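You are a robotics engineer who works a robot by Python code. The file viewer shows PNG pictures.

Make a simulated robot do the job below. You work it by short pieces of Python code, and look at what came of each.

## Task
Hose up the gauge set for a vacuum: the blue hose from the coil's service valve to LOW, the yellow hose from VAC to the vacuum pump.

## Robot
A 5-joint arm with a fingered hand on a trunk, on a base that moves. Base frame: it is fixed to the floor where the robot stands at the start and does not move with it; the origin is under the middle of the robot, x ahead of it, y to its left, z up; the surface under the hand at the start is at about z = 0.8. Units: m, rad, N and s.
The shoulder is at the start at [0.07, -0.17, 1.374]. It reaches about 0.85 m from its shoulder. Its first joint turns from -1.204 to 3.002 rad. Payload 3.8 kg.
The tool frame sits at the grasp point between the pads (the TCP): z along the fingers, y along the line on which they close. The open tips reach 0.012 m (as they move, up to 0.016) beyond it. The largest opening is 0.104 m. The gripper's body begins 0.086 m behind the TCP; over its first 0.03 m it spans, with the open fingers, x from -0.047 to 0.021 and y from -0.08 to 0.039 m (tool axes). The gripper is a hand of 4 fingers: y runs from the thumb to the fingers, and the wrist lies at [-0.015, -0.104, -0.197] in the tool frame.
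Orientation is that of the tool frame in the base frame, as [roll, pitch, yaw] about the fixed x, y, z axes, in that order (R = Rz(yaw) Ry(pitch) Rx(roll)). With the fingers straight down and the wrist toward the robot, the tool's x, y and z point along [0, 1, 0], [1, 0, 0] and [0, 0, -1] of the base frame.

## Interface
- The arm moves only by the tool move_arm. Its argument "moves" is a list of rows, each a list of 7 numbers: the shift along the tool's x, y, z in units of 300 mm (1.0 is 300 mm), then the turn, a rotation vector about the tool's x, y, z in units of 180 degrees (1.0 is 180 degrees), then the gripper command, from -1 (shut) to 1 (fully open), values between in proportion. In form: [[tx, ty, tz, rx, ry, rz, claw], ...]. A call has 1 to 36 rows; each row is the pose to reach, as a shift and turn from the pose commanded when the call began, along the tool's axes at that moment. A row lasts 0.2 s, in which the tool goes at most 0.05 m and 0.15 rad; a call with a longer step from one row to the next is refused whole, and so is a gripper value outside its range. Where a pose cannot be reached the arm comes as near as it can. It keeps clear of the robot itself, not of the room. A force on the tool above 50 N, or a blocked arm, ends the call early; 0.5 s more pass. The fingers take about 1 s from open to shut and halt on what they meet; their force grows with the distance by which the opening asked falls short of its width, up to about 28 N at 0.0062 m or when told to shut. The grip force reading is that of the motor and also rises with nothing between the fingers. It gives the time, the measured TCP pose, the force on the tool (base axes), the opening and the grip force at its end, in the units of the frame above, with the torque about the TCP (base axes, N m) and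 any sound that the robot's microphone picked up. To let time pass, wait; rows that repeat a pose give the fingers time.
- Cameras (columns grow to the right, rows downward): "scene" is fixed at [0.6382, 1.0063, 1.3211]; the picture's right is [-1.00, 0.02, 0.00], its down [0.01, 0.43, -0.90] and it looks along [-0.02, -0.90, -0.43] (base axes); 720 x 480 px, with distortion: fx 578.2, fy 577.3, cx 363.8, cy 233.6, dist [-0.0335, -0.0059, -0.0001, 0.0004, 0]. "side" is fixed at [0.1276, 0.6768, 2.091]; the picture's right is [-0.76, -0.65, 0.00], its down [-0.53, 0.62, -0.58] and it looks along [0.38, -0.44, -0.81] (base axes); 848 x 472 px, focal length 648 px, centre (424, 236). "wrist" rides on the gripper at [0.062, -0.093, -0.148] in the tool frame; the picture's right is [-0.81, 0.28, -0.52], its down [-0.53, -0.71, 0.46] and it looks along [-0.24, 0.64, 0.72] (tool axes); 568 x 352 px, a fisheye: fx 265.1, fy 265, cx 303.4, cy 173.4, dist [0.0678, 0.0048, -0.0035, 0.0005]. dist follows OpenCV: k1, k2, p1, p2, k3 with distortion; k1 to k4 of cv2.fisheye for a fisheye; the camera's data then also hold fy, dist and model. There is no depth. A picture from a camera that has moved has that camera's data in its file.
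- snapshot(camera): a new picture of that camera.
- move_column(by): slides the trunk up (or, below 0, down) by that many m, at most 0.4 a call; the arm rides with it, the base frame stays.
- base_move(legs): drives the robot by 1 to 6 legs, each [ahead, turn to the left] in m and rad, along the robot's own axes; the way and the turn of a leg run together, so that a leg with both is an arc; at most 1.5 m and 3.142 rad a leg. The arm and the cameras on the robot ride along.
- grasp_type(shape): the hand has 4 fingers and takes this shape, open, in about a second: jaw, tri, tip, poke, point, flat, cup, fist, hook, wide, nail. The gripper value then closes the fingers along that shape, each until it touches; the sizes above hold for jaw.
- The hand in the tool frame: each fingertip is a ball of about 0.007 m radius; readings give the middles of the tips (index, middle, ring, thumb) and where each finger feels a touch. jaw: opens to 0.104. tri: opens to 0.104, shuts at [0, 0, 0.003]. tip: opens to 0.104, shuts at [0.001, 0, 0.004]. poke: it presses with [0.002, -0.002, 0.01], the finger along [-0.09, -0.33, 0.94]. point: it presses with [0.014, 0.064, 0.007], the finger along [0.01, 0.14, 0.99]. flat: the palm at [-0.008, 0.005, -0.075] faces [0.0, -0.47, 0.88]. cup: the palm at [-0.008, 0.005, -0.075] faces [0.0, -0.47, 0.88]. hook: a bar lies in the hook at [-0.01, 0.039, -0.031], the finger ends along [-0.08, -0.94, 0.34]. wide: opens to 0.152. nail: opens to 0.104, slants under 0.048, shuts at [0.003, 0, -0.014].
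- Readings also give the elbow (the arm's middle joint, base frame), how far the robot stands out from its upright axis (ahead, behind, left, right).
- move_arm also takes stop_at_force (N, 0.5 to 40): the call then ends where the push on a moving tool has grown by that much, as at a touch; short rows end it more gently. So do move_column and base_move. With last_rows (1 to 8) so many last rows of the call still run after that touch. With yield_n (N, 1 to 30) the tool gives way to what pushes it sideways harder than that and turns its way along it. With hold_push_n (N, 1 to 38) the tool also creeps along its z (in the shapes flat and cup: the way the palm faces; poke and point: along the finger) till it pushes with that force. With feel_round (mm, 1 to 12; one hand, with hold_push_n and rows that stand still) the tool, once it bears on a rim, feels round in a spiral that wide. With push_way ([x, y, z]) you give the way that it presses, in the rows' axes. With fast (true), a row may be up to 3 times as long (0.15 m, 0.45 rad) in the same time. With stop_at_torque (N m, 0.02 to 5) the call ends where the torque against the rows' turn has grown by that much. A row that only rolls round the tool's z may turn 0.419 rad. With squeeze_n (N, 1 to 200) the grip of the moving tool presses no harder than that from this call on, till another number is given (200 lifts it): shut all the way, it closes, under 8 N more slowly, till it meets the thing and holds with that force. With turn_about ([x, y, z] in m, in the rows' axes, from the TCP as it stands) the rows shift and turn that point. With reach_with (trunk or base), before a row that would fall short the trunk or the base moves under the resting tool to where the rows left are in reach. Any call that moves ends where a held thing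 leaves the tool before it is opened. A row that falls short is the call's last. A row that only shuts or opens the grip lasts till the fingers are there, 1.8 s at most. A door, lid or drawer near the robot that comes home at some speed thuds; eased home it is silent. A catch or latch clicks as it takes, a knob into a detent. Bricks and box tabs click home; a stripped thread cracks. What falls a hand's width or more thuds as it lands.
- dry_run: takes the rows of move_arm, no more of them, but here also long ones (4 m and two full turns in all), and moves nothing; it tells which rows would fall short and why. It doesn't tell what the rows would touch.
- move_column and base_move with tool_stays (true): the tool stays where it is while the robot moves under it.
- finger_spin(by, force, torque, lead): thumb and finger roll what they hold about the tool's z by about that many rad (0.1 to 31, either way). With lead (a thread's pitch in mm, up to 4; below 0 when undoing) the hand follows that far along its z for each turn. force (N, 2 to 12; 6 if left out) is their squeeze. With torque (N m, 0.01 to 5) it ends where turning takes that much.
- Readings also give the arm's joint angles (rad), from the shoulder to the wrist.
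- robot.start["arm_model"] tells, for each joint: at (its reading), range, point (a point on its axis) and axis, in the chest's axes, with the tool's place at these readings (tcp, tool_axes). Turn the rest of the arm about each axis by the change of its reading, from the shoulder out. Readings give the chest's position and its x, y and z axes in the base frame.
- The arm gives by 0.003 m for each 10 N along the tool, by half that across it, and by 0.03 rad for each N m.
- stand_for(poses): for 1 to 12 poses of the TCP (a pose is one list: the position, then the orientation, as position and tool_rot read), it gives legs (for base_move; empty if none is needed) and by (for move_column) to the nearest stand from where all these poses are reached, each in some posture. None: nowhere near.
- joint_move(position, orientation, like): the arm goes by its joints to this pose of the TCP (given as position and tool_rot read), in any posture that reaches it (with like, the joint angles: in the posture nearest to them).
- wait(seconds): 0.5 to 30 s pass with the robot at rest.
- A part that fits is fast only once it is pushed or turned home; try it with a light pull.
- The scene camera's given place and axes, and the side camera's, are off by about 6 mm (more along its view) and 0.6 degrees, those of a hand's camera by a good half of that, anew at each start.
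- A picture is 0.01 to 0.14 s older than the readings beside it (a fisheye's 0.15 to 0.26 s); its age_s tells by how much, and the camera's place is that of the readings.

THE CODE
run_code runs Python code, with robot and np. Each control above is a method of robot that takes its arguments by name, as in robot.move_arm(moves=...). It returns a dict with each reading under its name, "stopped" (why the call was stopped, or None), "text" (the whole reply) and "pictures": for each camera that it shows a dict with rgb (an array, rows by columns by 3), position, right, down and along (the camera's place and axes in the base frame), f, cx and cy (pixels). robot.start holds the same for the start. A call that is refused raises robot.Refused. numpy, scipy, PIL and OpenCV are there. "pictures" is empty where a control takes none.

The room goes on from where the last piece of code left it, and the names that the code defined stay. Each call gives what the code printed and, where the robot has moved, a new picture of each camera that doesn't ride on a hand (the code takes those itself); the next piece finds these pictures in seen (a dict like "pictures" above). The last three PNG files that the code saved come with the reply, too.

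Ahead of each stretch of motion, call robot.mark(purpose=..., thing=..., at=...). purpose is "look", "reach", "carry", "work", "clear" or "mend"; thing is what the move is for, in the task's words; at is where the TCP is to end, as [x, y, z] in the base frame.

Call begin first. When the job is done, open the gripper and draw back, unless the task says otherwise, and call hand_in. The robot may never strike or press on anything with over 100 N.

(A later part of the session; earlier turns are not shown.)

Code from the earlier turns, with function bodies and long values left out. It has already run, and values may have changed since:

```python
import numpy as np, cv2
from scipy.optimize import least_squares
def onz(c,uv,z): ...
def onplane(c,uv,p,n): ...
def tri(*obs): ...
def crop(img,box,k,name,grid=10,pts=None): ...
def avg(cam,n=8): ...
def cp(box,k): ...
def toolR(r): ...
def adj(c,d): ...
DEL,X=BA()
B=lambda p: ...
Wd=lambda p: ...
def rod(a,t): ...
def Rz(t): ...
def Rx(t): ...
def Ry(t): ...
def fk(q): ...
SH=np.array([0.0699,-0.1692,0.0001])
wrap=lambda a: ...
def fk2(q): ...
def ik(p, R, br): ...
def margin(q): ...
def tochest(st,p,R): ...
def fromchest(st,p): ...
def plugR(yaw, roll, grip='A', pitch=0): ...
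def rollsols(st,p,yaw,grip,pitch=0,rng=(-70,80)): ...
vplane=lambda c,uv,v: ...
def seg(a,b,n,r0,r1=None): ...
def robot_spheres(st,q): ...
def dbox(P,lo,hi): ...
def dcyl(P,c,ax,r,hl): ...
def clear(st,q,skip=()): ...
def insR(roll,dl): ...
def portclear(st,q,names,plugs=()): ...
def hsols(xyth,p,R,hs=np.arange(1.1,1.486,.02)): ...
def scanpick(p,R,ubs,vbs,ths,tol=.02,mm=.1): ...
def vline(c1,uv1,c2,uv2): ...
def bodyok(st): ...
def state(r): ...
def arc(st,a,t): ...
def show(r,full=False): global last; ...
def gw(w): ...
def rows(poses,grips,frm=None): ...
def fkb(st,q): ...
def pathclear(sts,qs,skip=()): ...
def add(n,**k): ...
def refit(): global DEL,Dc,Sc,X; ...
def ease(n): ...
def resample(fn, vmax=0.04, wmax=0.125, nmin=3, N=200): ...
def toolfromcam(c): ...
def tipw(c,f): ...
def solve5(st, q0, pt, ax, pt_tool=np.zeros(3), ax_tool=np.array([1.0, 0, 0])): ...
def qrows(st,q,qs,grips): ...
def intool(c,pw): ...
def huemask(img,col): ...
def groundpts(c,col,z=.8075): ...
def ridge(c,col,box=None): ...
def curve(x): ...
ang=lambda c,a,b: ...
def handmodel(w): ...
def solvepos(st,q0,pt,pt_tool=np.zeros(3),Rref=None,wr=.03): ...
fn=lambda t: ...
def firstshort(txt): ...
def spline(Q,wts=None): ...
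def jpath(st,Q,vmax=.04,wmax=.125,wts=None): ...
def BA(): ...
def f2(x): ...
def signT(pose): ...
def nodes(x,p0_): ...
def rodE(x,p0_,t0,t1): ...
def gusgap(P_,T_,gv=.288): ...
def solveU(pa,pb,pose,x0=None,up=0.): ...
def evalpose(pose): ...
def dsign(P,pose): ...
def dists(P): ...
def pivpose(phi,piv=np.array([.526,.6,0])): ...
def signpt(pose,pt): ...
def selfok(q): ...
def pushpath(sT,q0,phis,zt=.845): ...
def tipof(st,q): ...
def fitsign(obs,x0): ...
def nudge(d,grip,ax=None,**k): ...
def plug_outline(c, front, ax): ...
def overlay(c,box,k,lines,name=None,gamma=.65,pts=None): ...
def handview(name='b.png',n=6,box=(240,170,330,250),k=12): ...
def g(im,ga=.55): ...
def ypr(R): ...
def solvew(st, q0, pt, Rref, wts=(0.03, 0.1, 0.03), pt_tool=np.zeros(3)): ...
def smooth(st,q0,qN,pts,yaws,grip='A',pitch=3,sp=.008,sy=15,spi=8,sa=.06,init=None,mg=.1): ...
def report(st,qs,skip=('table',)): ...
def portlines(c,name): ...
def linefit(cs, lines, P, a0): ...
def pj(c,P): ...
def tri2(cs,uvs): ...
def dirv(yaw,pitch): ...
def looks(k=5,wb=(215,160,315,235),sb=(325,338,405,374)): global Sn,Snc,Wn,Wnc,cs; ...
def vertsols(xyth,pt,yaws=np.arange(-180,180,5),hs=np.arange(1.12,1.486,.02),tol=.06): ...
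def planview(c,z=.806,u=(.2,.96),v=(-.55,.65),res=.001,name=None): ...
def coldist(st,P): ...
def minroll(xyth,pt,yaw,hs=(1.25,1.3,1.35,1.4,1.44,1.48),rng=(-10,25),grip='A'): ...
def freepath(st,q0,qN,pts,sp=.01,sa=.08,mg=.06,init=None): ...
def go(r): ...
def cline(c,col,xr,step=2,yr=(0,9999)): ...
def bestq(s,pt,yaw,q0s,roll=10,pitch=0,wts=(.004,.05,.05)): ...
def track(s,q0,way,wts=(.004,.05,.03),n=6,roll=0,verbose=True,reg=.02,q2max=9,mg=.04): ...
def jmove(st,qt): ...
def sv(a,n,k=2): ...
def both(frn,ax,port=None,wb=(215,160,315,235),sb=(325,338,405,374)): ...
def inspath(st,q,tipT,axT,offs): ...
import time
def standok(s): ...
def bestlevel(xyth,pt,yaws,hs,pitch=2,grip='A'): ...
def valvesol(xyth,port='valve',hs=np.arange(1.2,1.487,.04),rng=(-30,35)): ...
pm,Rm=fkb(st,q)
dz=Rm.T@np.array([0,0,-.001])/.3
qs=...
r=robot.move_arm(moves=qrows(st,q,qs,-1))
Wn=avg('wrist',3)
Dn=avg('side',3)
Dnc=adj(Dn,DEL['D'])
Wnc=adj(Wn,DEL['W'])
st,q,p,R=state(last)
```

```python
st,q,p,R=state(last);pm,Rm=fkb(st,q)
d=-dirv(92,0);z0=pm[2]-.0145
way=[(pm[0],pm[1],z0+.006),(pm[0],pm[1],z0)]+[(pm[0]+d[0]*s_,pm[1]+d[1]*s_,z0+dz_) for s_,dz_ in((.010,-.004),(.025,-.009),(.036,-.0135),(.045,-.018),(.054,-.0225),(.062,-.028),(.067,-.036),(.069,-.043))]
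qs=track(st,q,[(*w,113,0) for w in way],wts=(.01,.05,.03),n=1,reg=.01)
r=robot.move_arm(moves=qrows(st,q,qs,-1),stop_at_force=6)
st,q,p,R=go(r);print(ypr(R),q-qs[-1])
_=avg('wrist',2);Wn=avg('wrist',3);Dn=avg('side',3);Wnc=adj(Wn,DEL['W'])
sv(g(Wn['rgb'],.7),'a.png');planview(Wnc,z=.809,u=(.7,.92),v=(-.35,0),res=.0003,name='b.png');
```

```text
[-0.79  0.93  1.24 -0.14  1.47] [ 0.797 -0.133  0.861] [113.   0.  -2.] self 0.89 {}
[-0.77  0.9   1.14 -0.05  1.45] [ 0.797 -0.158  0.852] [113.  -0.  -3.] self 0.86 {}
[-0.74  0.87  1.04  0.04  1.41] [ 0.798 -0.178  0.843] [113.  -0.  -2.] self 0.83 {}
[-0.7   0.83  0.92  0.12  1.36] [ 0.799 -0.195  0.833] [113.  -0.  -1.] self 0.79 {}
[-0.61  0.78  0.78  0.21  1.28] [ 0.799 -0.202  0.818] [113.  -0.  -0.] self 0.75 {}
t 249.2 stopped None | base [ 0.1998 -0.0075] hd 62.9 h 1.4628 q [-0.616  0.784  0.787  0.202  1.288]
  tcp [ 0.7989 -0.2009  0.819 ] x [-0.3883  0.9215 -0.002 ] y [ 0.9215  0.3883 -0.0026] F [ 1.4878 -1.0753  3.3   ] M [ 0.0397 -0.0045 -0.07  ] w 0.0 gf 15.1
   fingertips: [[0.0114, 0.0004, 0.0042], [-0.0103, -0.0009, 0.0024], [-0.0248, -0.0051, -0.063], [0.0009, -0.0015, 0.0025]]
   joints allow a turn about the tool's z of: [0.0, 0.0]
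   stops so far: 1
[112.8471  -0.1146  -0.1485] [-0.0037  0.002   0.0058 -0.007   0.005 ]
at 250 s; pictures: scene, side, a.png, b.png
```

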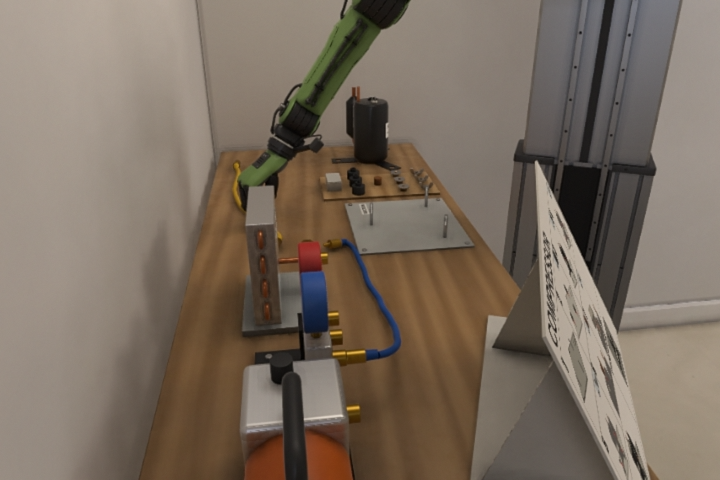

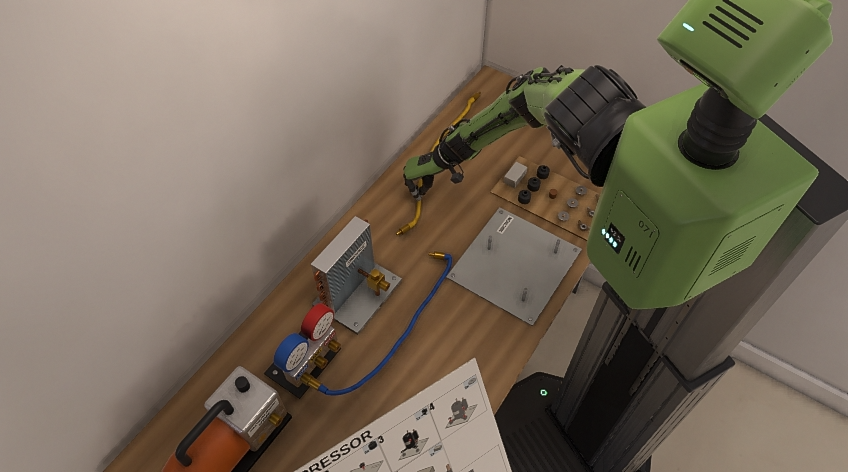

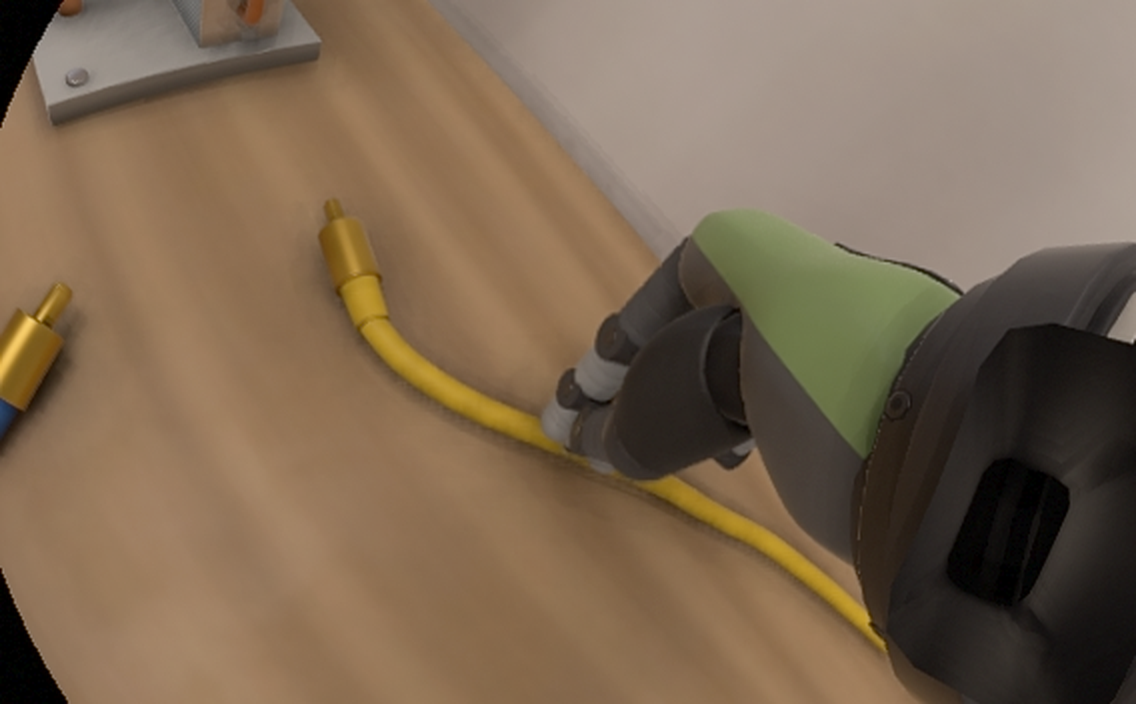

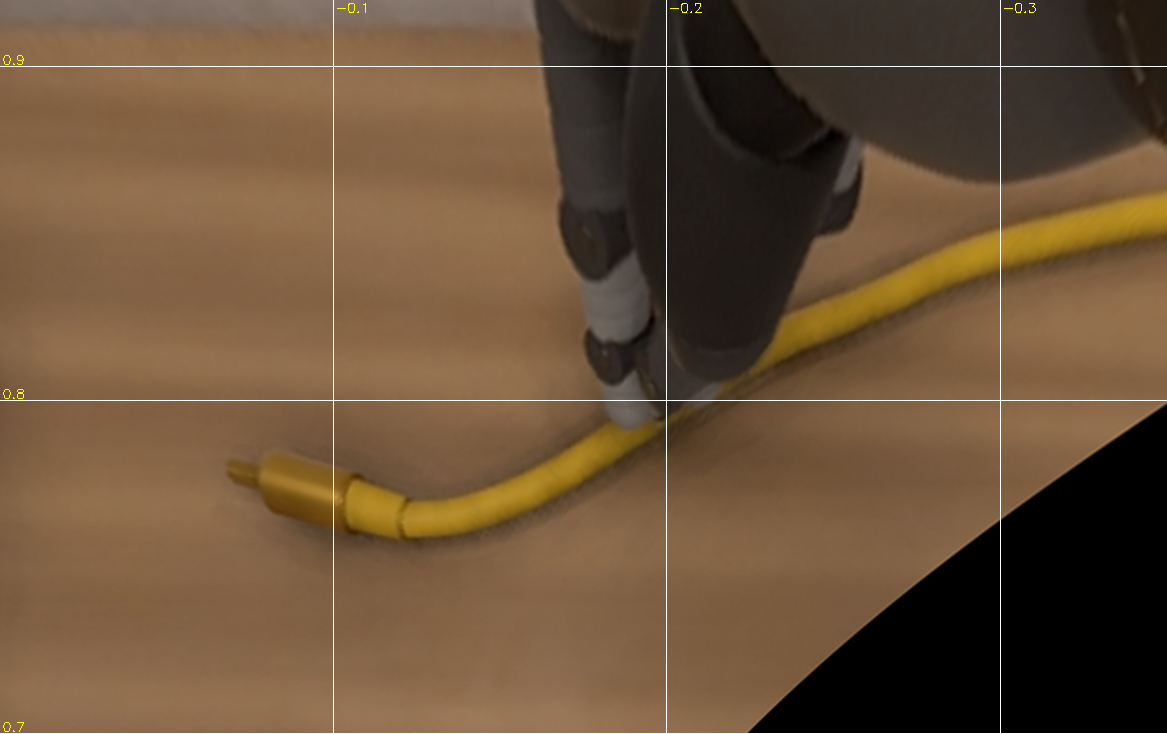

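```python
YN=dict(front=np.array([.7775,-.0795]),yaw=75.)
PV=np.array([.637,-.090])
t0=time.time();hs=np.arange(1.2,1.487,.02);out=[]
for yw in(-45,):
  pt=np.r_[PV+.0227*dirv(yw,0)[:2],.812]
  for th in np.radians(np.arange(-10,91,10)):
    for u in np.arange(-.06,.36,.04):
        for v in np.arange(-.3,.6,.04):
            s=(u,v,th);sh=np.array([u,v])+Rz(th)[:2,:2]@SH[:2]
            if np.linalg.norm(sh-pt[:2])>.55 or not standok((*s,1.4)): continue
            b=bestlevel(s,pt,[yw],hs)
            if b and b[0]<.03 and b[3]==0:
                vs=valvesol(s,hs=[b[2]],rng=(-20,40)) or valvesol(s,hs=np.arange(1.24,1.487,.04),rng=(-20,40))
                if vs: out.append((s,b,vs))
print(len(out),time.time()-t0)
for s,b,vs in out[::max(1,len(out)//45)]:
    print(np.round(s[:2],2),round(np.degrees(s[2])),'h %.2f'%(b[2]),b[4].round(2),'| valve',round(np.degrees(vs[0])),round(vs[1],2),vs[3].round(2))
```

```text
] | valve 14 1.32 [ 0.06  0.4   1.9  -1.96  1.55]
[0.26 0.46] 0 h 1.32 [ 0.37  0.62  0.96 -1.69  2.03] | valve 10 1.32 [ 0.05  0.48  1.86 -1.9   1.55]
[0.26 0.5 ] 0 h 1.30 [ 0.44  0.68  0.85 -1.63  1.96] | valve 5 1.3 [ 0.06  0.56  1.86 -1.9   1.54]
[0.3  0.42] 0 h 1.38 [ 0.21  0.55  1.04 -1.63  2.15] | valve 15 1.38 [-0.1   0.39  1.86 -1.77  1.61]
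[0.3  0.46] 0 h 1.38 [ 0.28  0.6   0.86 -1.52  2.09] | valve 10 1.38 [-0.1   0.47  1.82 -1.72  1.62]
[0.3 0.5] 0 h 1.38 [ 0.41  0.63  0.6  -1.36  2.01] | valve 7 1.38 [-0.11  0.53  1.76 -1.67  1.63]
[0.34 0.42] 0 h 1.42 [ 0.12  0.54  1.   -1.52  2.19] | valve 15 1.42 [-0.22  0.39  1.84 -1.63  1.66]
[0.34 0.46] 0 h 1.42 [ 0.2   0.59  0.82 -1.4   2.13] | valve 11 1.42 [-0.23  0.46  1.79 -1.59  1.67]
[0.34 0.5 ] 0 h 1.42 [ 0.34  0.62  0.52 -1.23  2.05] | valve 7 1.42 [-0.23  0.53  1.73 -1.54  1.69]
[0.14 0.38] 10 h 1.24 [ 0.54  0.66  0.96 -1.92  2.08] | valve 14 1.32 [ 0.28  0.43  1.57 -1.9   1.62]
[0.18 0.34] 10 h 1.32 [ 0.35  0.57  1.04 -1.85  2.21] | valve 17 1.36 [ 0.15  0.35  1.66 -1.86  1.68]
[0.18 0.38] 10 h 1.34 [ 0.43  0.6   0.8  -1.67  2.17] | valve 12 1.34 [ 0.15  0.43  1.69 -1.89  1.67]
[0.18 0.42] 10 h 1.32 [ 0.47  0.67  0.73 -1.63  2.1 ] | valve 8 1.32 [ 0.14  0.51  1.7  -1.91  1.65]
[0.22 0.3 ] 10 h 1.36 [ 0.2   0.5   1.18 -1.86  2.32] | valve 20 1.36 [ 0.05  0.29  1.82 -1.92  1.72]
[0.22 0.34] 10 h 1.40 [ 0.29  0.51  0.87 -1.62  2.28] | valve 17 1.4 [ 0.02  0.34  1.69 -1.76  1.73]
[0.22 0.38] 10 h 1.40 [ 0.35  0.56  0.7  -1.51  2.22] | valve 13 1.4 [ 0.    0.41  1.66 -1.73  1.73]
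[0.26 0.26] 10 h 1.36 [ 0.06  0.46  1.42 -1.97  2.4 ] | valve 25 1.36 [-0.05  0.21  1.96 -1.95  1.75]
[0.26 0.3 ] 10 h 1.42 [ 0.13  0.46  1.08 -1.69  2.37] | valve 22 1.42 [-0.09  0.27  1.77 -1.73  1.76]
[0.26 0.34] 10 h 1.44 [ 0.2   0.49  0.84 -1.52  2.32] | valve 18 1.44 [-0.1   0.33  1.68 -1.64  1.77]
[0.26 0.38] 10 h 1.44 [ 0.26  0.54  0.67 -1.4   2.27] | valve 14 1.44 [-0.11  0.39  1.65 -1.61  1.78]
[0.26 0.42] 10 h 1.44 [ 0.45  0.58  0.29 -1.18  2.17] | valve 10 1.44 [-0.13  0.46  1.61 -1.57  1.78]
[0.06 0.3 ] 20 h 1.22 [ 0.66  0.68  0.8  -1.95  2.16] | valve 14 1.32 [ 0.42  0.43  1.35 -1.87  1.72]
[0.1  0.22] 20 h 1.32 [ 0.48  0.51  0.89 -1.9   2.36] | valve 21 1.36 [ 0.32  0.29  1.44 -1.85  1.81]
[0.1  0.26] 20 h 1.32 [ 0.49  0.57  0.81 -1.82  2.31] | valve 17 1.36 [ 0.3   0.36  1.44 -1.84  1.8 ]
[0.1 0.3] 20 h 1.32 [ 0.53  0.62  0.69 -1.73  2.25] | valve 12 1.32 [ 0.3   0.44  1.54 -1.95  1.76]
[0.1  0.34] 20 h 1.32 [ 0.62  0.67  0.47 -1.58  2.19] | valve 9 1.32 [ 0.27  0.51  1.52 -1.92  1.75]
[0.14 0.18] 20 h 1.36 [ 0.35  0.43  1.02 -1.91  2.46] | valve 24 1.36 [ 0.23  0.22  1.61 -1.91  1.86]
[0.14 0.22] 20 h 1.38 [ 0.37  0.47  0.87 -1.77  2.42] | valve 21 1.38 [ 0.2   0.28  1.56 -1.85  1.85]
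[0.14 0.26] 20 h 1.40 [ 0.44  0.51  0.62 -1.59  2.37] | valve 17 1.4 [ 0.17  0.33  1.49 -1.77  1.85]
[0.14 0.3 ] 20 h 1.40 [ 0.52  0.56  0.41 -1.45  2.31] | valve 14 1.4 [ 0.15  0.4   1.48 -1.75  1.84]
[0.14 0.34] 20 h 1.38 [ 0.53  0.63  0.39 -1.43  2.24] | valve 9 1.38 [ 0.12  0.47  1.52 -1.79  1.83]
[0.18 0.18] 20 h 1.40 [ 0.23  0.4   1.06 -1.84  2.51] | valve 25 1.4 [ 0.1   0.2   1.65 -1.81  1.89]
[0.18 0.22] 20 h 1.44 [ 0.31  0.43  0.74 -1.59  2.47] | valve 22 1.44 [ 0.07  0.25  1.52 -1.68  1.89]
[0.18 0.26] 20 h 1.44 [ 0.34  0.49  0.64 -1.51  2.42] | valve 18 1.44 [ 0.05  0.31  1.51 -1.67  1.89]
[0.18 0.3 ] 20 h 1.44 [ 0.41  0.54  0.44 -1.38  2.36] | valve 14 1.44 [ 0.03  0.37  1.5  -1.66  1.89]
[0.22 0.14] 20 h 1.40 [ 0.11  0.33  1.27 -1.94  2.59] | valve 30 1.4 [ 0.01  0.11  1.77 -1.82  1.92]
[0.22 0.18] 20 h 1.44 [ 0.14  0.37  1.04 -1.74  2.56] | valve 27 1.44 [-0.02  0.17  1.65 -1.69  1.92]
[0.22 0.22] 20 h 1.48 [ 0.25  0.39  0.69 -1.48  2.51] | valve 23 1.48 [-0.03  0.22  1.5  -1.55  1.92]
[0.22 0.26] 20 h 1.48 [ 0.28  0.45  0.57 -1.39  2.47] | valve 20 1.48 [-0.05  0.28  1.5  -1.55  1.92]
[0.22 0.3 ] 20 h 1.48 [ 0.39  0.5   0.29 -1.21  2.39] | valve 16 1.48 [-0.08  0.35  1.48 -1.54  1.92]
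[0.26 0.14] 20 h 1.42 [ 0.01  0.31  1.34 -1.91  2.63] | valve 32 1.42 [-0.11  0.09  1.82 -1.75  1.93]
[0.26 0.18] 20 h 1.46 [ 0.04  0.35  1.11 -1.71  2.6 ] | valve 28 1.46 [-0.13  0.15  1.7  -1.62  1.94]
[0.3  0.14] 20 h 1.42 [-0.12  0.3   1.47 -1.93  2.67] | valve 33 1.42 [-0.23  0.07  1.93 -1.73  1.93]
[0.3  0.18] 20 h 1.48 [-0.06  0.33  1.15 -1.66  2.64] | valve 29 1.48 [-0.24  0.13  1.72 -1.53  1.95]
[0.02 0.14] 30 h 1.28 [ 0.7   0.56  0.62 -1.88  2.41] | valve 19 1.32 [ 0.54  0.35  1.2  -1.88  1.89]
[0.02 0.18] 30 h 1.28 [ 0.71  0.62  0.55 -1.81  2.35] | valve 16 1.32 [ 0.51  0.41  1.22 -1.88  1.87]
[0.02 0.22] 30 h 1.26 [ 0.68  0.7   0.58 -1.83  2.28] | valve 12 1.32 [ 0.47  0.47  1.23 -1.88  1.84]
[0.06 0.1 ] 30 h 1.34 [ 0.56  0.47  0.71 -1.85  2.52] | valve 22 1.34 [ 0.45  0.27  1.33 -1.9   1.96]
[0.06 0.14] 30 h 1.36 [ 0.61  0.51  0.51 -1.69  2.48] | valve 19 1.36 [ 0.4   0.32  1.31 -1.85  1.95]
[0.06 0.18] 30 h 1.36 [ 0.63  0.56  0.4  -1.61  2.42] | valve 15 1.36 [ 0.37  0.38  1.32 -1.85  1.93]
[0.1  0.06] 30 h 1.38 [ 0.46  0.37  0.8  -1.85  2.62] | valve 26 1.38 [ 0.35  0.18  1.37 -1.81  2.02]
[0.1 0.1] 30 h 1.40 [ 0.47  0.42  0.66 -1.72  2.58] | valve 23 1.4 [ 0.31  0.23  1.35 -1.77  2.01]
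[0.1  0.14] 30 h 1.42 [ 0.56  0.46  0.36 -1.51  2.53] | valve 20 1.42 [ 0.27  0.28  1.3  -1.71  2.  ]
[0.14 0.02] 30 h 1.40 [ 0.37  0.28  0.93 -1.9   2.72] | valve 31 1.4 [ 0.27  0.09  1.44 -1.76  2.07]
[0.14 0.06] 30 h 1.42 [ 0.35  0.34  0.84 -1.79  2.67] | valve 28 1.42 [ 0.23  0.15  1.42 -1.72  2.06]
[0.14 0.1 ] 30 h 1.46 [ 0.47  0.37  0.44 -1.5   2.63] | valve 25 1.46 [ 0.2   0.19  1.3  -1.6   2.05]
[0.14 0.14] 30 h 1.46 [ 0.46  0.42  0.39 -1.45  2.58] | valve 21 1.46 [ 0.16  0.25  1.33 -1.62  2.04]
[0.18 0.02] 30 h 1.42 [ 0.25  0.26  1.05 -1.9   2.76] | valve 33 1.42 [ 0.15  0.06  1.53 -1.72  2.08]
[0.18 0.06] 30 h 1.46 [ 0.27  0.3   0.82 -1.7   2.72] | valve 29 1.46 [ 0.12  0.12  1.43 -1.61  2.08]
[0.18 0.1 ] 30 h 1.48 [ 0.3   0.35  0.65 -1.55  2.68] | valve 26 1.48 [ 0.09  0.17  1.38 -1.56  2.07]
[0.22 0.02] 30 h 1.42 [ 0.12  0.24  1.24 -1.96  2.79] | valve 35 1.42 [ 0.03  0.03  1.67 -1.72  2.09]
[0.22 0.06] 30 h 1.48 [ 0.17  0.27  0.91 -1.68  2.76] | valve 31 1.48 [ 0.01  0.09  1.49 -1.55  2.09]
[0.26 0.02] 30 h 1.44 [ 0.02  0.2   1.29 -1.92  2.83] | valve 37 1.44 [-0.08 -0.    1.72 -1.64  2.09]
[0.26 0.06] 30 h 1.48 [ 0.03  0.25  1.1  -1.74  2.8 ] | valve 33 1.48 [-0.11  0.06  1.61 -1.54  2.1 ]
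[0.3  0.06] 30 h 1.48 [-0.09  0.23  1.24 -1.77  2.84] | valve 36 1.48 [-0.22  0.02  1.71 -1.5   2.1 ]
[-0.02  0.06] 40 h 1.26 [ 0.83  0.63  0.4  -1.84  2.47] | valve 17 1.28 [ 0.68  0.42  1.06 -1.93  1.97]
[-0.02  0.1 ] 40 h 1.26 [ 0.8   0.69  0.38 -1.8   2.41] | valve 13 1.28 [ 0.63  0.48  1.11 -1.95  1.94]
[ 0.02 -0.06] 40 h 1.30 [ 0.77  0.42  0.52 -1.92  2.68] | valve 25 1.3 [ 0.7   0.23  1.05 -1.87  2.11]
[ 0.02 -0.02] 40 h 1.32 [ 0.74  0.47  0.46 -1.83  2.63] | valve 22 1.32 [ 0.64  0.28  1.08 -1.86  2.09]
[ 0.06 -0.1 ] 40 h 1.34 [ 0.69  0.32  0.58 -1.9   2.78] | valve 29 1.34 [ 0.62  0.14  1.08 -1.79  2.18]
[ 0.06 -0.06] 40 h 1.36 [ 0.65  0.37  0.55 -1.83  2.74] | valve 26 1.36 [ 0.56  0.19  1.11 -1.78  2.16]
[ 0.1  -0.14] 40 h 1.36 [ 0.62  0.23  0.68 -1.93  2.88] | valve 33 1.36 [ 0.55  0.06  1.14 -1.73  2.24]
[ 0.1 -0.1] 40 h 1.40 [ 0.63  0.27  0.49 -1.75  2.84] | valve 31 1.4 [ 0.49  0.1   1.1  -1.66  2.22]
[ 0.1  -0.06] 40 h 1.42 [ 0.61  0.32  0.4  -1.64  2.79] | valve 28 1.42 [ 0.43  0.14  1.11 -1.64  2.2 ]
[ 0.14 -0.14] 40 h 1.40 [ 0.51  0.18  0.73 -1.88  2.93] | valve 36 1.4 [ 0.42  0.02  1.21 -1.64  2.26]
[ 0.14 -0.1 ] 40 h 1.44 [ 0.53  0.23  0.51 -1.68  2.88] | valve 33 1.44 [ 0.37  0.06  1.15 -1.57  2.25]
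[ 0.14 -0.06] 40 h 1.46 [ 0.53  0.27  0.4  -1.56  2.84] | valve 30 1.46 [ 0.32  0.11  1.14 -1.55  2.23]
[ 0.18 -0.1 ] 40 h 1.48 [ 0.5   0.18  0.42 -1.55  2.93] | valve 35 1.48 [ 0.27  0.02  1.15 -1.44  2.26]
[ 0.06 -0.26] 50 h 1.28 [ 0.95  0.28  0.32 -1.92  2.95] | valve 31 1.28 [ 0.92  0.12  0.73 -1.72  2.35]
at 250 s; pictures: none, as the robot has not moved
```

```python
st,q,p,R=state(last)
yg=-45;ptg=np.r_[PV+.0227*dirv(yg,0)[:2],.812]
for u in(.17,.19,.21,.23):
  for v in(.22,.24,.26):
    s=(u,v,np.radians(20),st[3])
    qq=solvew(s,np.array([.3,.45,.7,-1.55,2.45]),ptg,plugR(np.radians(yg),0,'A',np.radians(1.5)),wts=(.02,.1,.05))
    p1,R1=fkb(s,qq);vs=valvesol(s[:3],hs=[s[3]])
    print(u,v,qq.round(2),ypr(R1).round(1),pathclear([s],[qq],skip=('table',)),round(np.degrees(vs[0])),pathclear([s],[vs[3]],skip=('table',)))
def legs_to(st,goal,x0,wl=1.):
    def res(x):
        s=st
        for a,t in x.reshape(-1,2): s=arc(s,a,t)
        return np.r_[(np.array(s[:2])-goal[:2])*300,(s[2]-goal[2])*100,x[0::2]*wl,x[1::2]*.3]
    return least_squares(res,np.ravel(x0)).x.reshape(-1,2)
def legpath(st,L,n=8):
    out=[];s=st
    for a,t in L:
        out+=[arc(s,a*f,t*f) for f in np.linspace(0,1,n+1)[1:]];s=out[-1]
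    return out
for x0 in ([[.1,.6],[.15,-1.3]],[[.02,.6],[.2,-.2],[.03,-1.]]):
    L=legs_to(st,np.array([.2,.24,np.radians(20)]),x0);S=legpath(st,L)
    print(L.round(3),'max hd',np.degrees(max(s[2] for s in S)).round(),'body',min(bodyok(s) for s in S).round(3),'sign',round(min(coldist(s,(.265,.269)) for s in S),3))
```

```text
0.17 0.22 [ 0.41  0.42  0.5  -1.4   2.45] [-45.1   1.5  -3.4] {'coil': 0.042, 'parts': 0.016} 23 {'coil': 0.02}
0.17 0.24 [ 0.45  0.45  0.4  -1.34  2.42] [-45.    1.5  -3.2] {'coil': 0.042, 'parts': 0.016} 21 {'coil': 0.02}
0.17 0.26 [ 0.5   0.47  0.26 -1.24  2.38] [-44.9   1.6  -3.7] {'coil': 0.043, 'parts': 0.016} 19 {'coil': 0.02}
0.19 0.22 [ 0.32  0.41  0.64 -1.49  2.47] [-45.1   1.5  -1.2] {'coil': 0.035, 'parts': 0.017} 23 {'coil': 0.02}
0.19 0.24 [ 0.35  0.44  0.56 -1.44  2.45] [-45.    1.5  -0.7] {'coil': 0.032, 'parts': 0.017} 21 {'coil': 0.02}
0.19 0.26 [ 0.39  0.46  0.46 -1.38  2.42] [-45.    1.5  -0.4] {'coil': 0.031, 'parts': 0.018} 19 {'coil': 0.02}
0.21 0.22 [ 0.25  0.41  0.75 -1.55  2.5 ] [-45.    1.5   0.5] {'coil': 0.029, 'parts': 0.018} 23 {'coil': 0.02}
0.21 0.24 [ 0.27  0.43  0.68 -1.52  2.47] [-44.9   1.5   1.3] {'coil': 0.025, 'parts': 0.018} 21 {'coil': 0.02}
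0.21 0.26 [ 0.3   0.46  0.6  -1.47  2.45] [-44.9   1.5   1.9] {'coil': 0.023, 'parts': 0.019} 19 {'coil': 0.02}
0.23 0.22 [ 0.18  0.41  0.85 -1.61  2.52] [-44.9   1.5   1.9] {'coil': 0.024, 'parts': 0.019} 23 {'coil': 0.02}
0.23 0.24 [ 0.2   0.43  0.78 -1.57  2.5 ] [-44.8   1.6   3. ] {'coil': 0.02, 'parts': 0.019} 21 {'coil': 0.02}
0.23 0.26 [ 0.22  0.45  0.71 -1.53  2.47] [-44.8   1.6   3.8] {'coil': 0.016, 'parts': 0.019} 19 {'coil': 0.02}
[[ 0.385  0.496]
 [-0.161 -1.244]] max hd 91.0 body -0.045 sign 0.0
[[ 0.194  0.384]
 [ 0.154 -0.541]
 [-0.136 -0.591]] max hd 85.0 body -0.017 sign 0.0
at 250 s; pictures: none, as the robot has not moved
```

```python
def legs_to(st,goal,x0,wl=1.,wt=.3,mb=.03,ms=.04):
    def res(x):
        L=x.reshape(-1,2);S=legpath(st,L,6);s=S[-1]
        return np.r_[(np.array(s[:2])-goal[:2])*300,(s[2]-goal[2])*100,x[0::2]*wl,x[1::2]*wt,[100*min(0,bodyok(a)-mb) for a in S],[100*min(0,coldist(a,(.265,.269))-ms) for a in S],30*np.minimum(0,x[0::2]*np.sign(np.ravel(x0)[0::2]))]
    return least_squares(res,np.ravel(x0)).x.reshape(-1,2)
goal=np.array([.2,.235,np.radians(20)])
for x0 in ([[.1,.6],[.15,-1.3]],[[.03,.55],[.17,0.],[.06,-1.3]]):
    L=legs_to(st,goal,x0);S=legpath(st,L)
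    print(L.round(3),np.round(S[-1],3),'max hd',np.degrees(max(s[2] for s in S)).round(),'body',min(bodyok(s) for s in S).round(3),'sign',round(min(coldist(s,(.265,.269)) for s in S),3))
sG=S[-1]
qHov=solvew(sG,np.array([.3,.45,.7,-1.55,2.45]),np.array([.655,-.085,.875]),plugR(np.radians(yg),0,'A',0),wts=(.02,.1,.05))
print(qHov.round(2),ypr(fkb(sG,qHov)[1]))
for qt in([-.6,.75,1.6,-.5,1.3],[-.4,.75,1.7,-.8,1.5],[-.2,.75,1.7,-1.,1.7],[0,.7,1.6,-1.2,1.9],[-.3,.9,1.7,-.9,1.6],[.1,.75,1.4,-1.3,2.]):
    qt=np.array(qt);print(qt,fkb(st,qt)[0].round(3),ypr(fkb(st,qt)[1]).round(0),fkb(sG,qt)[0].round(3),pathclear([st]+S,[qt]*(len(S)+1)))
```

```text
[[ 0.286  0.722]
 [-0.05  -1.474]] [0.21  0.23  0.346 1.463] max hd 104.0 body -0.037 sign 0.035
[[ 0.01   0.534]
 [ 0.233 -0.106]
 [-0.    -1.176]] [0.2   0.235 0.349 1.463] max hd 93.0 body 0.03 sign 0.082
[ 0.22  0.44  1.   -1.85  2.46] [-44.7327   0.0769   4.5208]
[-0.6   0.75  1.6  -0.5   1.3 ] [0.735 0.044 0.876] [115.   7.   1.] [ 0.627 -0.091  0.876] {'sign': 0.037, 'gus1': 0.08, 'gauge': -0.024, 'pump': -0.035, 'coil': -0.023, 'parts': 0.02, 'table': 0.064}
[-0.4   0.75  1.7  -0.8   1.5 ] [0.781 0.127 0.938] [100.  14.   5.] [ 0.718 -0.062  0.938] {'sign': 0.018, 'gauge': -0.022, 'pump': -0.021, 'coil': -0.025}
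[-0.2   0.75  1.7  -1.    1.7 ] [0.833 0.181 0.997] [85. 23.  5.] [ 0.792 -0.058  0.997] {'sign': 0.07, 'gauge': 0.001, 'pump': -0.001, 'coil': 0.005, 'wall': 0.052}
[ 0.   0.7  1.6 -1.2  1.9] [0.873 0.202 1.021] [62. 29. -1.] [ 0.836 -0.07   1.021] {'gauge': 0.049, 'pump': 0.02, 'coil': 0.055, 'wall': 0.011}
[-0.3  0.9  1.7 -0.9  1.6] [0.861 0.145 1.012] [97. 14. 12.] [ 0.788 -0.104  1.012] {'gauge': 0.021, 'pump': 0.007, 'coil': 0.026, 'wall': 0.028}
[ 0.1   0.75  1.4  -1.3   2.  ] [0.932 0.146 1.019] [47. 26.  0.] [ 0.841 -0.151  1.019] {'pump': 0.016, 'wall': -0.03}
at 250 s; pictures: none, as the robot has not moved
```

```python
L=np.array([[0,.47],[.242,0],[0,0]]);L[2,1]=np.radians(20)-st[2]-.47
S=legpath(st,L,7);sG=S[-1];print(np.round(sG,3),min(bodyok(s) for s in S))
def minclear(ss,qs,skip=()):
    return min(min(clear(s,x,skip).values()) for s,x in zip(ss,qs))
from scipy.optimize import minimize
def cost(qt):
    c=minclear(S[::2],[qt]*len(S[::2]))
    return np.linalg.norm(qt-q)+np.linalg.norm(qt-qHov)+60*max(0,.06-c)+20*max(0,.12-margin(qt))+20*max(0,.1-selfok(qt))+10*max(0,qt[1]-1.25)
best=None
for x0 in([-.5,1.1,1.9,-.9,1.7],[-.2,.7,2.0,-1.2,1.7],[-.6,1.2,1.5,-.6,1.8]):
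    o=minimize(cost,np.array(x0),method='Nelder-Mead',options=dict(maxfev=500,xatol=.01,fatol=.005))
    qt=o.x;print(qt.round(2),round(o.fun,2),fkb(st,qt)[0].round(3),ypr(fkb(st,qt)[1]).round(0),fkb(sG,qt)[0].round(3),pathclear([st]+S,[qt]*(len(S)+1)))
    if best is None or o.fun<best.fun: best=o
qt=best.x
```

```text
[0.201 0.235 0.349 1.463] 0.044524644105779276
[-0.31  0.9   1.88 -0.89  2.11] 3.3 [0.818 0.212 1.065] [82. 41.  2.] [ 0.803 -0.026  1.065] {'sign': 0.061, 'gauge': 0.069, 'pump': 0.06, 'coil': 0.074, 'wall': 0.06}
[-0.18  0.8   1.89 -1.14  1.69] 3.31 [0.819 0.209 1.06 ] [89. 24.  9.] [ 0.802 -0.028  1.06 ] {'sign': 0.06, 'gauge': 0.061, 'pump': 0.057, 'coil': 0.065, 'wall': 0.058}
[-0.61  1.05  1.43 -0.64  1.95] 6.13 [ 0.893 -0.032  0.945] [86.  9.  8.] [ 0.692 -0.255  0.945] {'gauge': 0.045, 'pump': 0.008, 'coil': 0.01, 'wall': 0.008}
at 250 s; pictures: none, as the robot has not moved
```

```python
def plen(ss,qs):
    P=np.array([fkb(s,x)[0] for s,x in zip(ss,qs)]);return np.linalg.norm(np.diff(P,axis=0),axis=1).sum()
S2=[st]+S[1::3]+[S[-1]]
def cost(qt):
    c=minclear(S2,[qt]*len(S2))
    ln=np.linalg.norm(fkb(st,qt)[0]-p)+plen(S2,[qt]*len(S2))+np.linalg.norm(fkb(sG,qt)[0]-fkb(sG,qHov)[0])
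    return .5*(np.linalg.norm(qt-q)+np.linalg.norm(qt-qHov))+2*ln+60*max(0,.05-c)+20*max(0,.12-margin(qt))+20*max(0,.1-selfok(qt))+10*max(0,qt[1]-1.3)
rng=np.random.default_rng(0);C=[]
for i in range(2500):
    x=rng.uniform([-1,.3,1.2,-1.9,1.2],[.3,1.3,2.4,-.3,2.5])
    if fkb(st,x)[0][2]>.9: C.append((cost(x),x))
C.sort(key=lambda a:a[0]);best=None
for c0,x0 in C[:4]:
    o=minimize(cost,x0,method='Nelder-Mead',options=dict(maxfev=400,xatol=.01,fatol=.005));qt=o.x
    print(qt.round(2),round(o.fun,2),fkb(st,qt)[0].round(3),ypr(fkb(st,qt)[1]).round(0),fkb(sG,qt)[0].round(3),pathclear([st]+S,[qt]*(len(S)+1)))
    if best is None or o.fun<best.fun: best=o
qt=best.x
```

```text
[-0.92  0.83  2.06 -1.05  2.45] 4.76 [ 0.64  -0.016  0.929] [ 56.  17. -15.] [ 0.517 -0.071  0.929] {'sign': 0.05, 'gauge': 0.024, 'pump': 0.054, 'coil': 0.044, 'parts': 0.051}
[-0.9   0.77  2.12 -1.38  2.54] 4.87 [ 0.635 -0.056  0.938] [43. 12. -8.] [ 0.486 -0.097  0.938] {'sign': 0.05, 'gauge': 0.035, 'pump': 0.063, 'coil': 0.051, 'parts': 0.063}
[-0.92  0.98  2.27 -1.33  1.51] 5.03 [ 0.64  -0.024  0.985] [109. -13.  -7.] [ 0.512 -0.077  0.985] {'sign': 0.048, 'gauge': 0.031, 'coil': 0.079}
[-1.02  0.87  1.72  0.08  1.89] 4.62 [0.589 0.003 0.921] [103.  39. -16.] [ 0.493 -0.023  0.921] {'sign': 0.074, 'gus1': 0.068, 'gauge': 0.041, 'pump': 0.069, 'coil': 0.06, 'parts': 0.05}
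at 250 s; pictures: none, as the robot has not moved
```

```python
for qt in([-.85,.85,2.18,-1.35,2.3],[-.88,.86,2.2,-1.4,2.3],[-.9,.9,2.2,-1.4,2.2]):
    qt=np.array(qt);print(qt,fkb(st,qt)[0].round(3),ypr(fkb(st,qt)[1]).round(0),fkb(sG,qt)[0].round(3),pathclear([st]+S,[qt]*(len(S)+1)))
qt=np.array([-.88,.86,2.2,-1.4,2.3])
Q=freepath(st,q,qt,np.array([(.797,-.198,.845),(.775,-.18,.89),(.72,-.135,.935),(.67,-.09,.96)]))
report(st,Q)
Q2=freepath(sG,qt,qHov,np.array([(.555,-.085,.96),(.60,-.085,.94),(.635,-.085,.91)]))
report(sG,Q2)
qs=jpath(st,Q,vmax=.04,wmax=.135);print(len(qs),len(jpath(sG,Q2,vmax=.04,wmax=.135)))
```

```text
[-0.85  0.85  2.18 -1.35  2.3 ] [ 0.652 -0.007  0.964] [61. 11. -7.] [ 0.532 -0.073  0.964] {'sign': 0.049, 'gauge': 0.015, 'pump': 0.064, 'coil': 0.06}
[-0.88  0.86  2.2  -1.4   2.3 ] [ 0.646 -0.024  0.966] [61.  8. -5.] [ 0.516 -0.082  0.966] {'sign': 0.054, 'gauge': 0.023, 'pump': 0.073, 'coil': 0.064}
[-0.9  0.9  2.2 -1.4  2.2] [ 0.651 -0.033  0.969] [68.  4. -3.] [ 0.513 -0.091  0.969] {'sign': 0.052, 'gauge': 0.019, 'pump': 0.068, 'coil': 0.064}
[-0.62  0.78  0.79  0.2   1.29] [ 0.798 -0.201  0.82 ] [113.  -0.  -0.] self 0.75 {}
[-0.79  0.89  1.16 -0.26  1.48] [ 0.797 -0.199  0.849] [105.  -8.  -4.] self 0.85 {}
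[-0.93  1.    1.52 -0.69  1.67] [ 0.774 -0.179  0.889] [ 99. -15.  -4.] self 0.95 {}
[-1.01  1.04  1.84 -1.03  1.87] [ 0.723 -0.134  0.922] [ 90. -14.  -2.] self 0.99 {}
[-0.99  0.98  2.06 -1.26  2.08] [ 0.674 -0.087  0.947] [78. -5. -2.] self 0.93 {}
[-0.88  0.86  2.2  -1.4   2.3 ] [ 0.646 -0.024  0.966] [61.  8. -5.] self 0.81 {}
[-0.88  0.86  2.2  -1.4   2.3 ] [ 0.516 -0.082  0.966] [18.  8. -5.] self 0.81 {}
[-0.62  0.71  2.07 -1.6   2.33] [ 0.558 -0.087  0.955] [ 2. 11. -3.] self 0.67 {}
[-0.35  0.59  1.84 -1.76  2.37] [ 0.603 -0.087  0.935] [-15.  11.  -2.] self 0.65 {'parts': 0.062}
[-0.06  0.5   1.47 -1.84  2.41] [ 0.639 -0.088  0.903] [-30.   6.  -0.] self 0.64 {'parts': 0.047}
[ 0.22  0.44  1.   -1.85  2.46] [ 0.656 -0.085  0.875] [-45.   0.   5.] self 0.58 {'coil': 0.048, 'parts': 0.046}
12 11
at 250 s; pictures: none, as the robot has not moved
```

```python
Sd=legpath(st,L,14)
def cost(x): return np.linalg.norm(x-np.array([-.88,.86,2.2,-1.4,2.3]))+40*max(0,.05-minclear(Sd[::2],[x]*len(Sd[::2])))+20*max(0,.12-margin(x))
o=minimize(cost,np.array([-.93,.86,2.28,-1.45,2.3]),method='Nelder-Mead',options=dict(maxfev=300));qt=o.x
print(qt.round(2),fkb(st,qt)[0].round(3),pathclear(Sd,[qt]*len(Sd)))
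pt_=fkb(st,qt)[0]
Q=freepath(st,q,qt,np.array([(.797,-.2,.846),(.775,-.18,.893),(.72,-.135,.94),(.665,-.09,.968)]))
report(st,Q)
qs=jpath(st,Q,vmax=.04,wmax=.135)
robot.mark(purpose='clear',thing='yellow hose',at=[float(x) for x in Wd(pt_)])
gr=[gw(w) for w in np.r_[.0,np.linspace(.015,.05,len(qs)-1)]]
r=robot.move_arm(moves=qrows(st,q,qs,gr))
st,q,p,R=go(r);print(q-qt)
Sd=legpath(st,L,14);print(pathclear(Sd,[q]*len(Sd)))
```

```text
[-0.9   0.85  2.28 -1.39  2.3 ] [ 0.622 -0.006  0.977] {'sign': 0.045, 'gauge': 0.045}
[-0.62  0.78  0.79  0.2   1.29] [ 0.798 -0.201  0.82 ] [113.  -0.  -0.] self 0.75 {}
[-0.79  0.89  1.17 -0.28  1.48] [ 0.797 -0.2    0.85 ] [105.  -9.  -4.] self 0.85 {}
[-0.94  1.01  1.53 -0.72  1.67] [ 0.774 -0.179  0.892] [ 99. -16.  -4.] self 0.96 {}
[-1.02  1.06  1.86 -1.06  1.87] [ 0.723 -0.135  0.928] [ 91. -15.  -2.] self 1.01 {}
[-1.01  1.    2.1  -1.28  2.08] [ 0.667 -0.085  0.953] [79. -6. -2.] self 0.95 {}
[-0.9   0.85  2.28 -1.39  2.3 ] [ 0.622 -0.006  0.977] [62. 10. -9.] self 0.80 {}
t 253.1 stopped None | base [ 0.2    -0.0076] hd 62.9 h 1.4628 q [-0.906  0.848  2.278 -1.379  2.307]
  tcp [ 0.6207 -0.0054  0.9758] x [0.4549 0.8711 0.1849] y [ 0.8887 -0.4307 -0.1571] F [-0.6955  0.0792  0.6   ] M [-0.0386  0.0145  0.02  ] w 0.0486 gf 0.1
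   fingertips: [[0.0092, 0.0321, 0.0037], [-0.0076, 0.0316, 0.0038], [-0.0254, -0.0075, -0.0562], [-0.0006, -0.0334, 0.0037]]
   joints allow a turn about the tool's z of: [0.0, 0.0]
   stops so far: 1
[-0.0057  0.0018  0.0006  0.0096  0.0062]
{'sign': 0.044, 'gauge': 0.046}
at 253 s; pictures: scene, side
```

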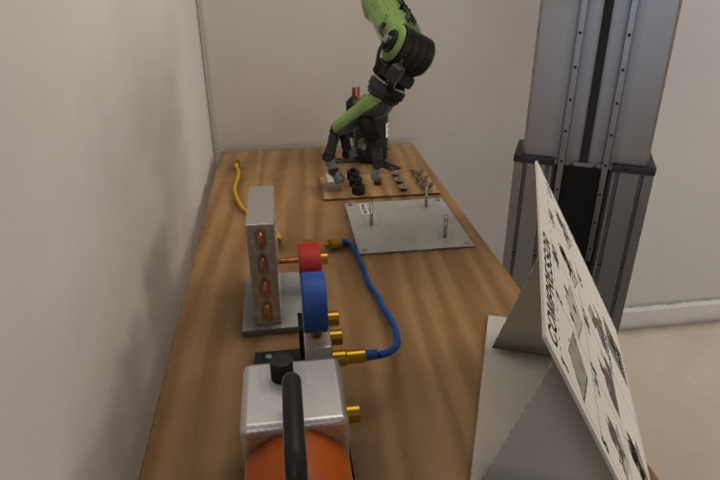

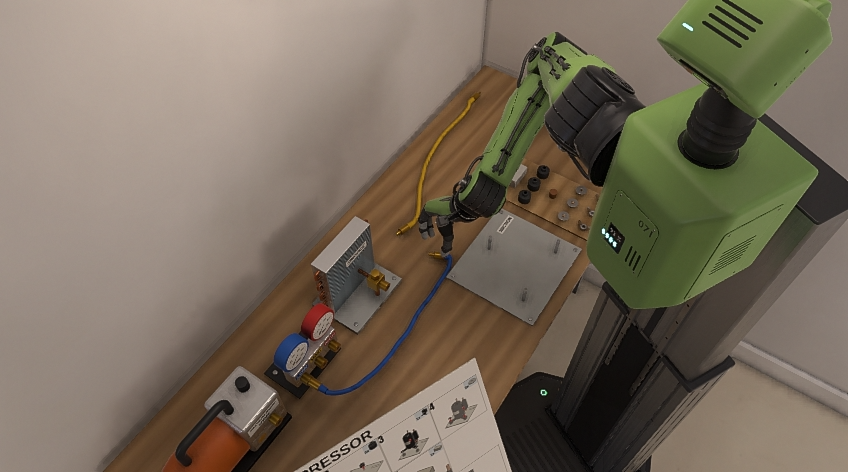

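```python
robot.mark(purpose='reach',thing='blue hose, free plug',at=[float(x) for x in Wd(ptg)])
r=robot.base_move(legs=[[float(a),float(t)] for a,t in L])
st,q,p,R=go(r)
for yw in(-40,-45,-50):
    pt=np.r_[PV+.0227*dirv(yw,0)[:2],.812]
    qq=solvew(st,np.array([.3,.45,.7,-1.55,2.45]),pt,plugR(np.radians(yw),0,'A',np.radians(1.5)),wts=(.02,.1,.05))
    print(yw,qq.round(2),ypr(fkb(st,qq)[1]).round(1),pathclear([st],[qq],skip=('table',)))
print(valvesol(st[:3],hs=[st[3]]))
```

```text
t 259.1 stopped None | base [0.2013 0.2309] hd 20.6 h 1.4618 q [-0.909  0.85   2.276 -1.374  2.309]
  tcp [ 0.5146 -0.0517  0.9748] x [0.9232 0.3376 0.1839] y [ 0.3669 -0.9166 -0.1591] F [ 0.3094  0.0654 -0.1   ] M [ 0.0011  0.0099 -0.01  ] w 0.0486 gf 0.1
   fingertips: [[0.0092, 0.0321, 0.0037], [-0.0076, 0.0316, 0.0038], [-0.0254, -0.0075, -0.0562], [-0.0006, -0.0334, 0.0037]]
   stops so far: 1
-40 [ 0.23  0.43  0.77 -1.51  2.43] [-40.    1.5  -0.6] {'coil': 0.035, 'parts': 0.019}
-45 [ 0.29  0.43  0.66 -1.51  2.48] [-45.    1.5   0.9] {'coil': 0.027, 'parts': 0.018}
-50 [ 0.37  0.43  0.51 -1.49  2.53] [-49.9   1.5   2.3] {'coil': 0.02, 'parts': 0.018}
(np.float64(0.37212511068487997), np.float64(1.4617999999999998), 0, array([ 0.0031,  0.2571,  1.5154, -1.6131,  1.9165]))
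at 259 s; pictures: scene, side
```

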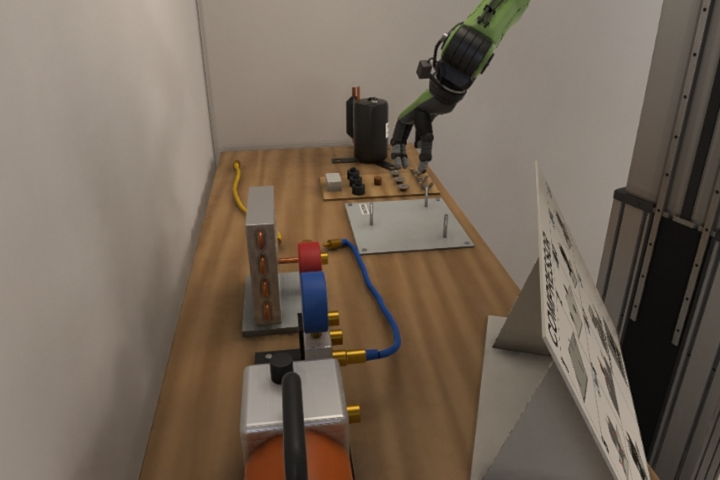

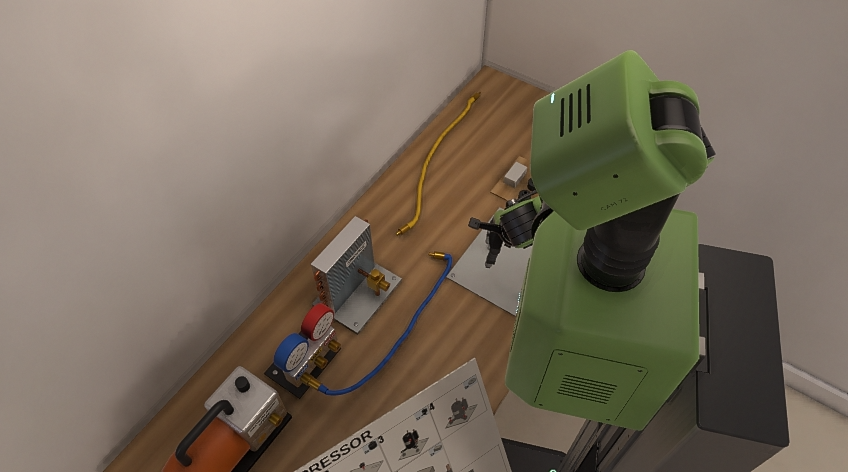

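```python
st,q,p,R=state(last)
THB=np.array([0,-.033,.0037])
def sweepq(st,q0,pv,ang,z,yaw=-46,r_=.0366,roll=-1):
    return solvew(st,q0,np.r_[pv+r_*dirv(ang,0)[:2],z],plugR(np.radians(yaw),np.radians(roll),'A',np.radians(1.5)),wts=(.03,.1,.03),pt_tool=THB)
qHov=sweepq(st,np.array([.22,.44,1.,-1.8,2.46]),PV,74,.85)
Q=freepath(st,q,qHov,np.array([(.55,-.06,.962),(.585,-.068,.935),(.612,-.074,.895)]))
report(st,Q)
qq=qHov;SW=[]
for a,z in[(74,.83),(74,.8155),(55,.8155),(35,.8155),(15,.8155),(-5,.8155),(-20,.8155)]:
    qq=sweepq(st,qq,PV,a,z);SW.append(qq)
report(st,SW)
qs=jpath(st,Q,vmax=.04,wmax=.135)
r=robot.move_arm(moves=qrows(st,q,qs,gw(.05)))
st,q,p,R=go(r);print(ypr(R),q-qHov)
_=avg('wrist',2);Wn=avg('wrist',4);Wnc=adj(Wn,DEL['W'])
sv(g(Wn['rgb'],.7),'a.png');planview(Wnc,z=.8108,u=(.58,.75),v=(-.17,.03),res=.0002,name='b.png');
```

```text
[-0.91  0.85  2.28 -1.37  2.31] [ 0.513 -0.052  0.976] [20. 11. -9.] self 0.80 {}
[-0.68  0.7   2.15 -1.55  2.36] [ 0.552 -0.062  0.959] [ 3. 13. -7.] self 0.66 {}
[-0.42  0.57  1.92 -1.7   2.41] [ 0.588 -0.07   0.93 ] [-13.  12.  -6.] self 0.56 {'parts': 0.056}
[-0.16  0.48  1.56 -1.8   2.47] [ 0.615 -0.077  0.889] [-30.   8.  -2.] self 0.62 {'parts': 0.021}
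[ 0.11  0.42  1.11 -1.84  2.53] [ 0.624 -0.078  0.856] [-44.   2.   5.] self 0.56 {'coil': 0.051, 'parts': 0.01}
[ 0.13  0.4   1.01 -1.75  2.54] [ 0.624 -0.078  0.836] [-45.   2.   3.] self 0.54 {'coil': 0.05, 'parts': 0.003}
[ 0.15  0.39  0.93 -1.68  2.55] [ 0.624 -0.078  0.821] [-45.   2.   2.] self 0.53 {'coil': 0.046, 'parts': -0.011}
[ 0.19  0.4   0.87 -1.65  2.53] [ 0.634 -0.083  0.82 ] [-45.   2.   2.] self 0.54 {'coil': 0.036, 'parts': 0.0}
[ 0.23  0.41  0.8  -1.62  2.51] [ 0.643 -0.092  0.82 ] [-46.   2.   2.] self 0.55 {'coil': 0.029, 'parts': 0.009}
[ 0.26  0.43  0.73 -1.58  2.49] [ 0.649 -0.103  0.82 ] [-46.   2.   2.] self 0.57 {'coil': 0.027, 'parts': 0.015}
[ 0.28  0.45  0.68 -1.55  2.48] [ 0.65  -0.116  0.821] [-45.   2.   3.] self 0.59 {'coil': 0.031, 'parts': 0.016}
[ 0.28  0.46  0.66 -1.54  2.47] [ 0.648 -0.125  0.821] [-45.   2.   3.] self 0.60 {'coil': 0.036, 'parts': 0.014}
t 262.0 stopped None | base [0.2014 0.2311] hd 20.6 h 1.4618 q [ 0.103  0.417  1.119 -1.843  2.534]
  tcp [ 0.6251 -0.0768  0.8563] x [ 0.7194 -0.694   0.03  ] y [-0.6939 -0.7159  0.0775] F [ 0.0541 -0.4087 -0.2   ] M [-0.0176  0.0221  0.01  ] w 0.0486 gf 0.1
   fingertips: [[0.0092, 0.0321, 0.0037], [-0.0076, 0.0316, 0.0038], [-0.0254, -0.0075, -0.0562], [-0.0006, -0.0334, 0.0037]]
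   joints allow a turn about the tool's z of: [0.0, 0.0]
   stops so far: 1
[-43.9714   1.7189   4.4437] [-0.0046 -0.0005  0.0073  0.0005  0.0018]
at 262 s; pictures: scene, side, a.png, b.png
```

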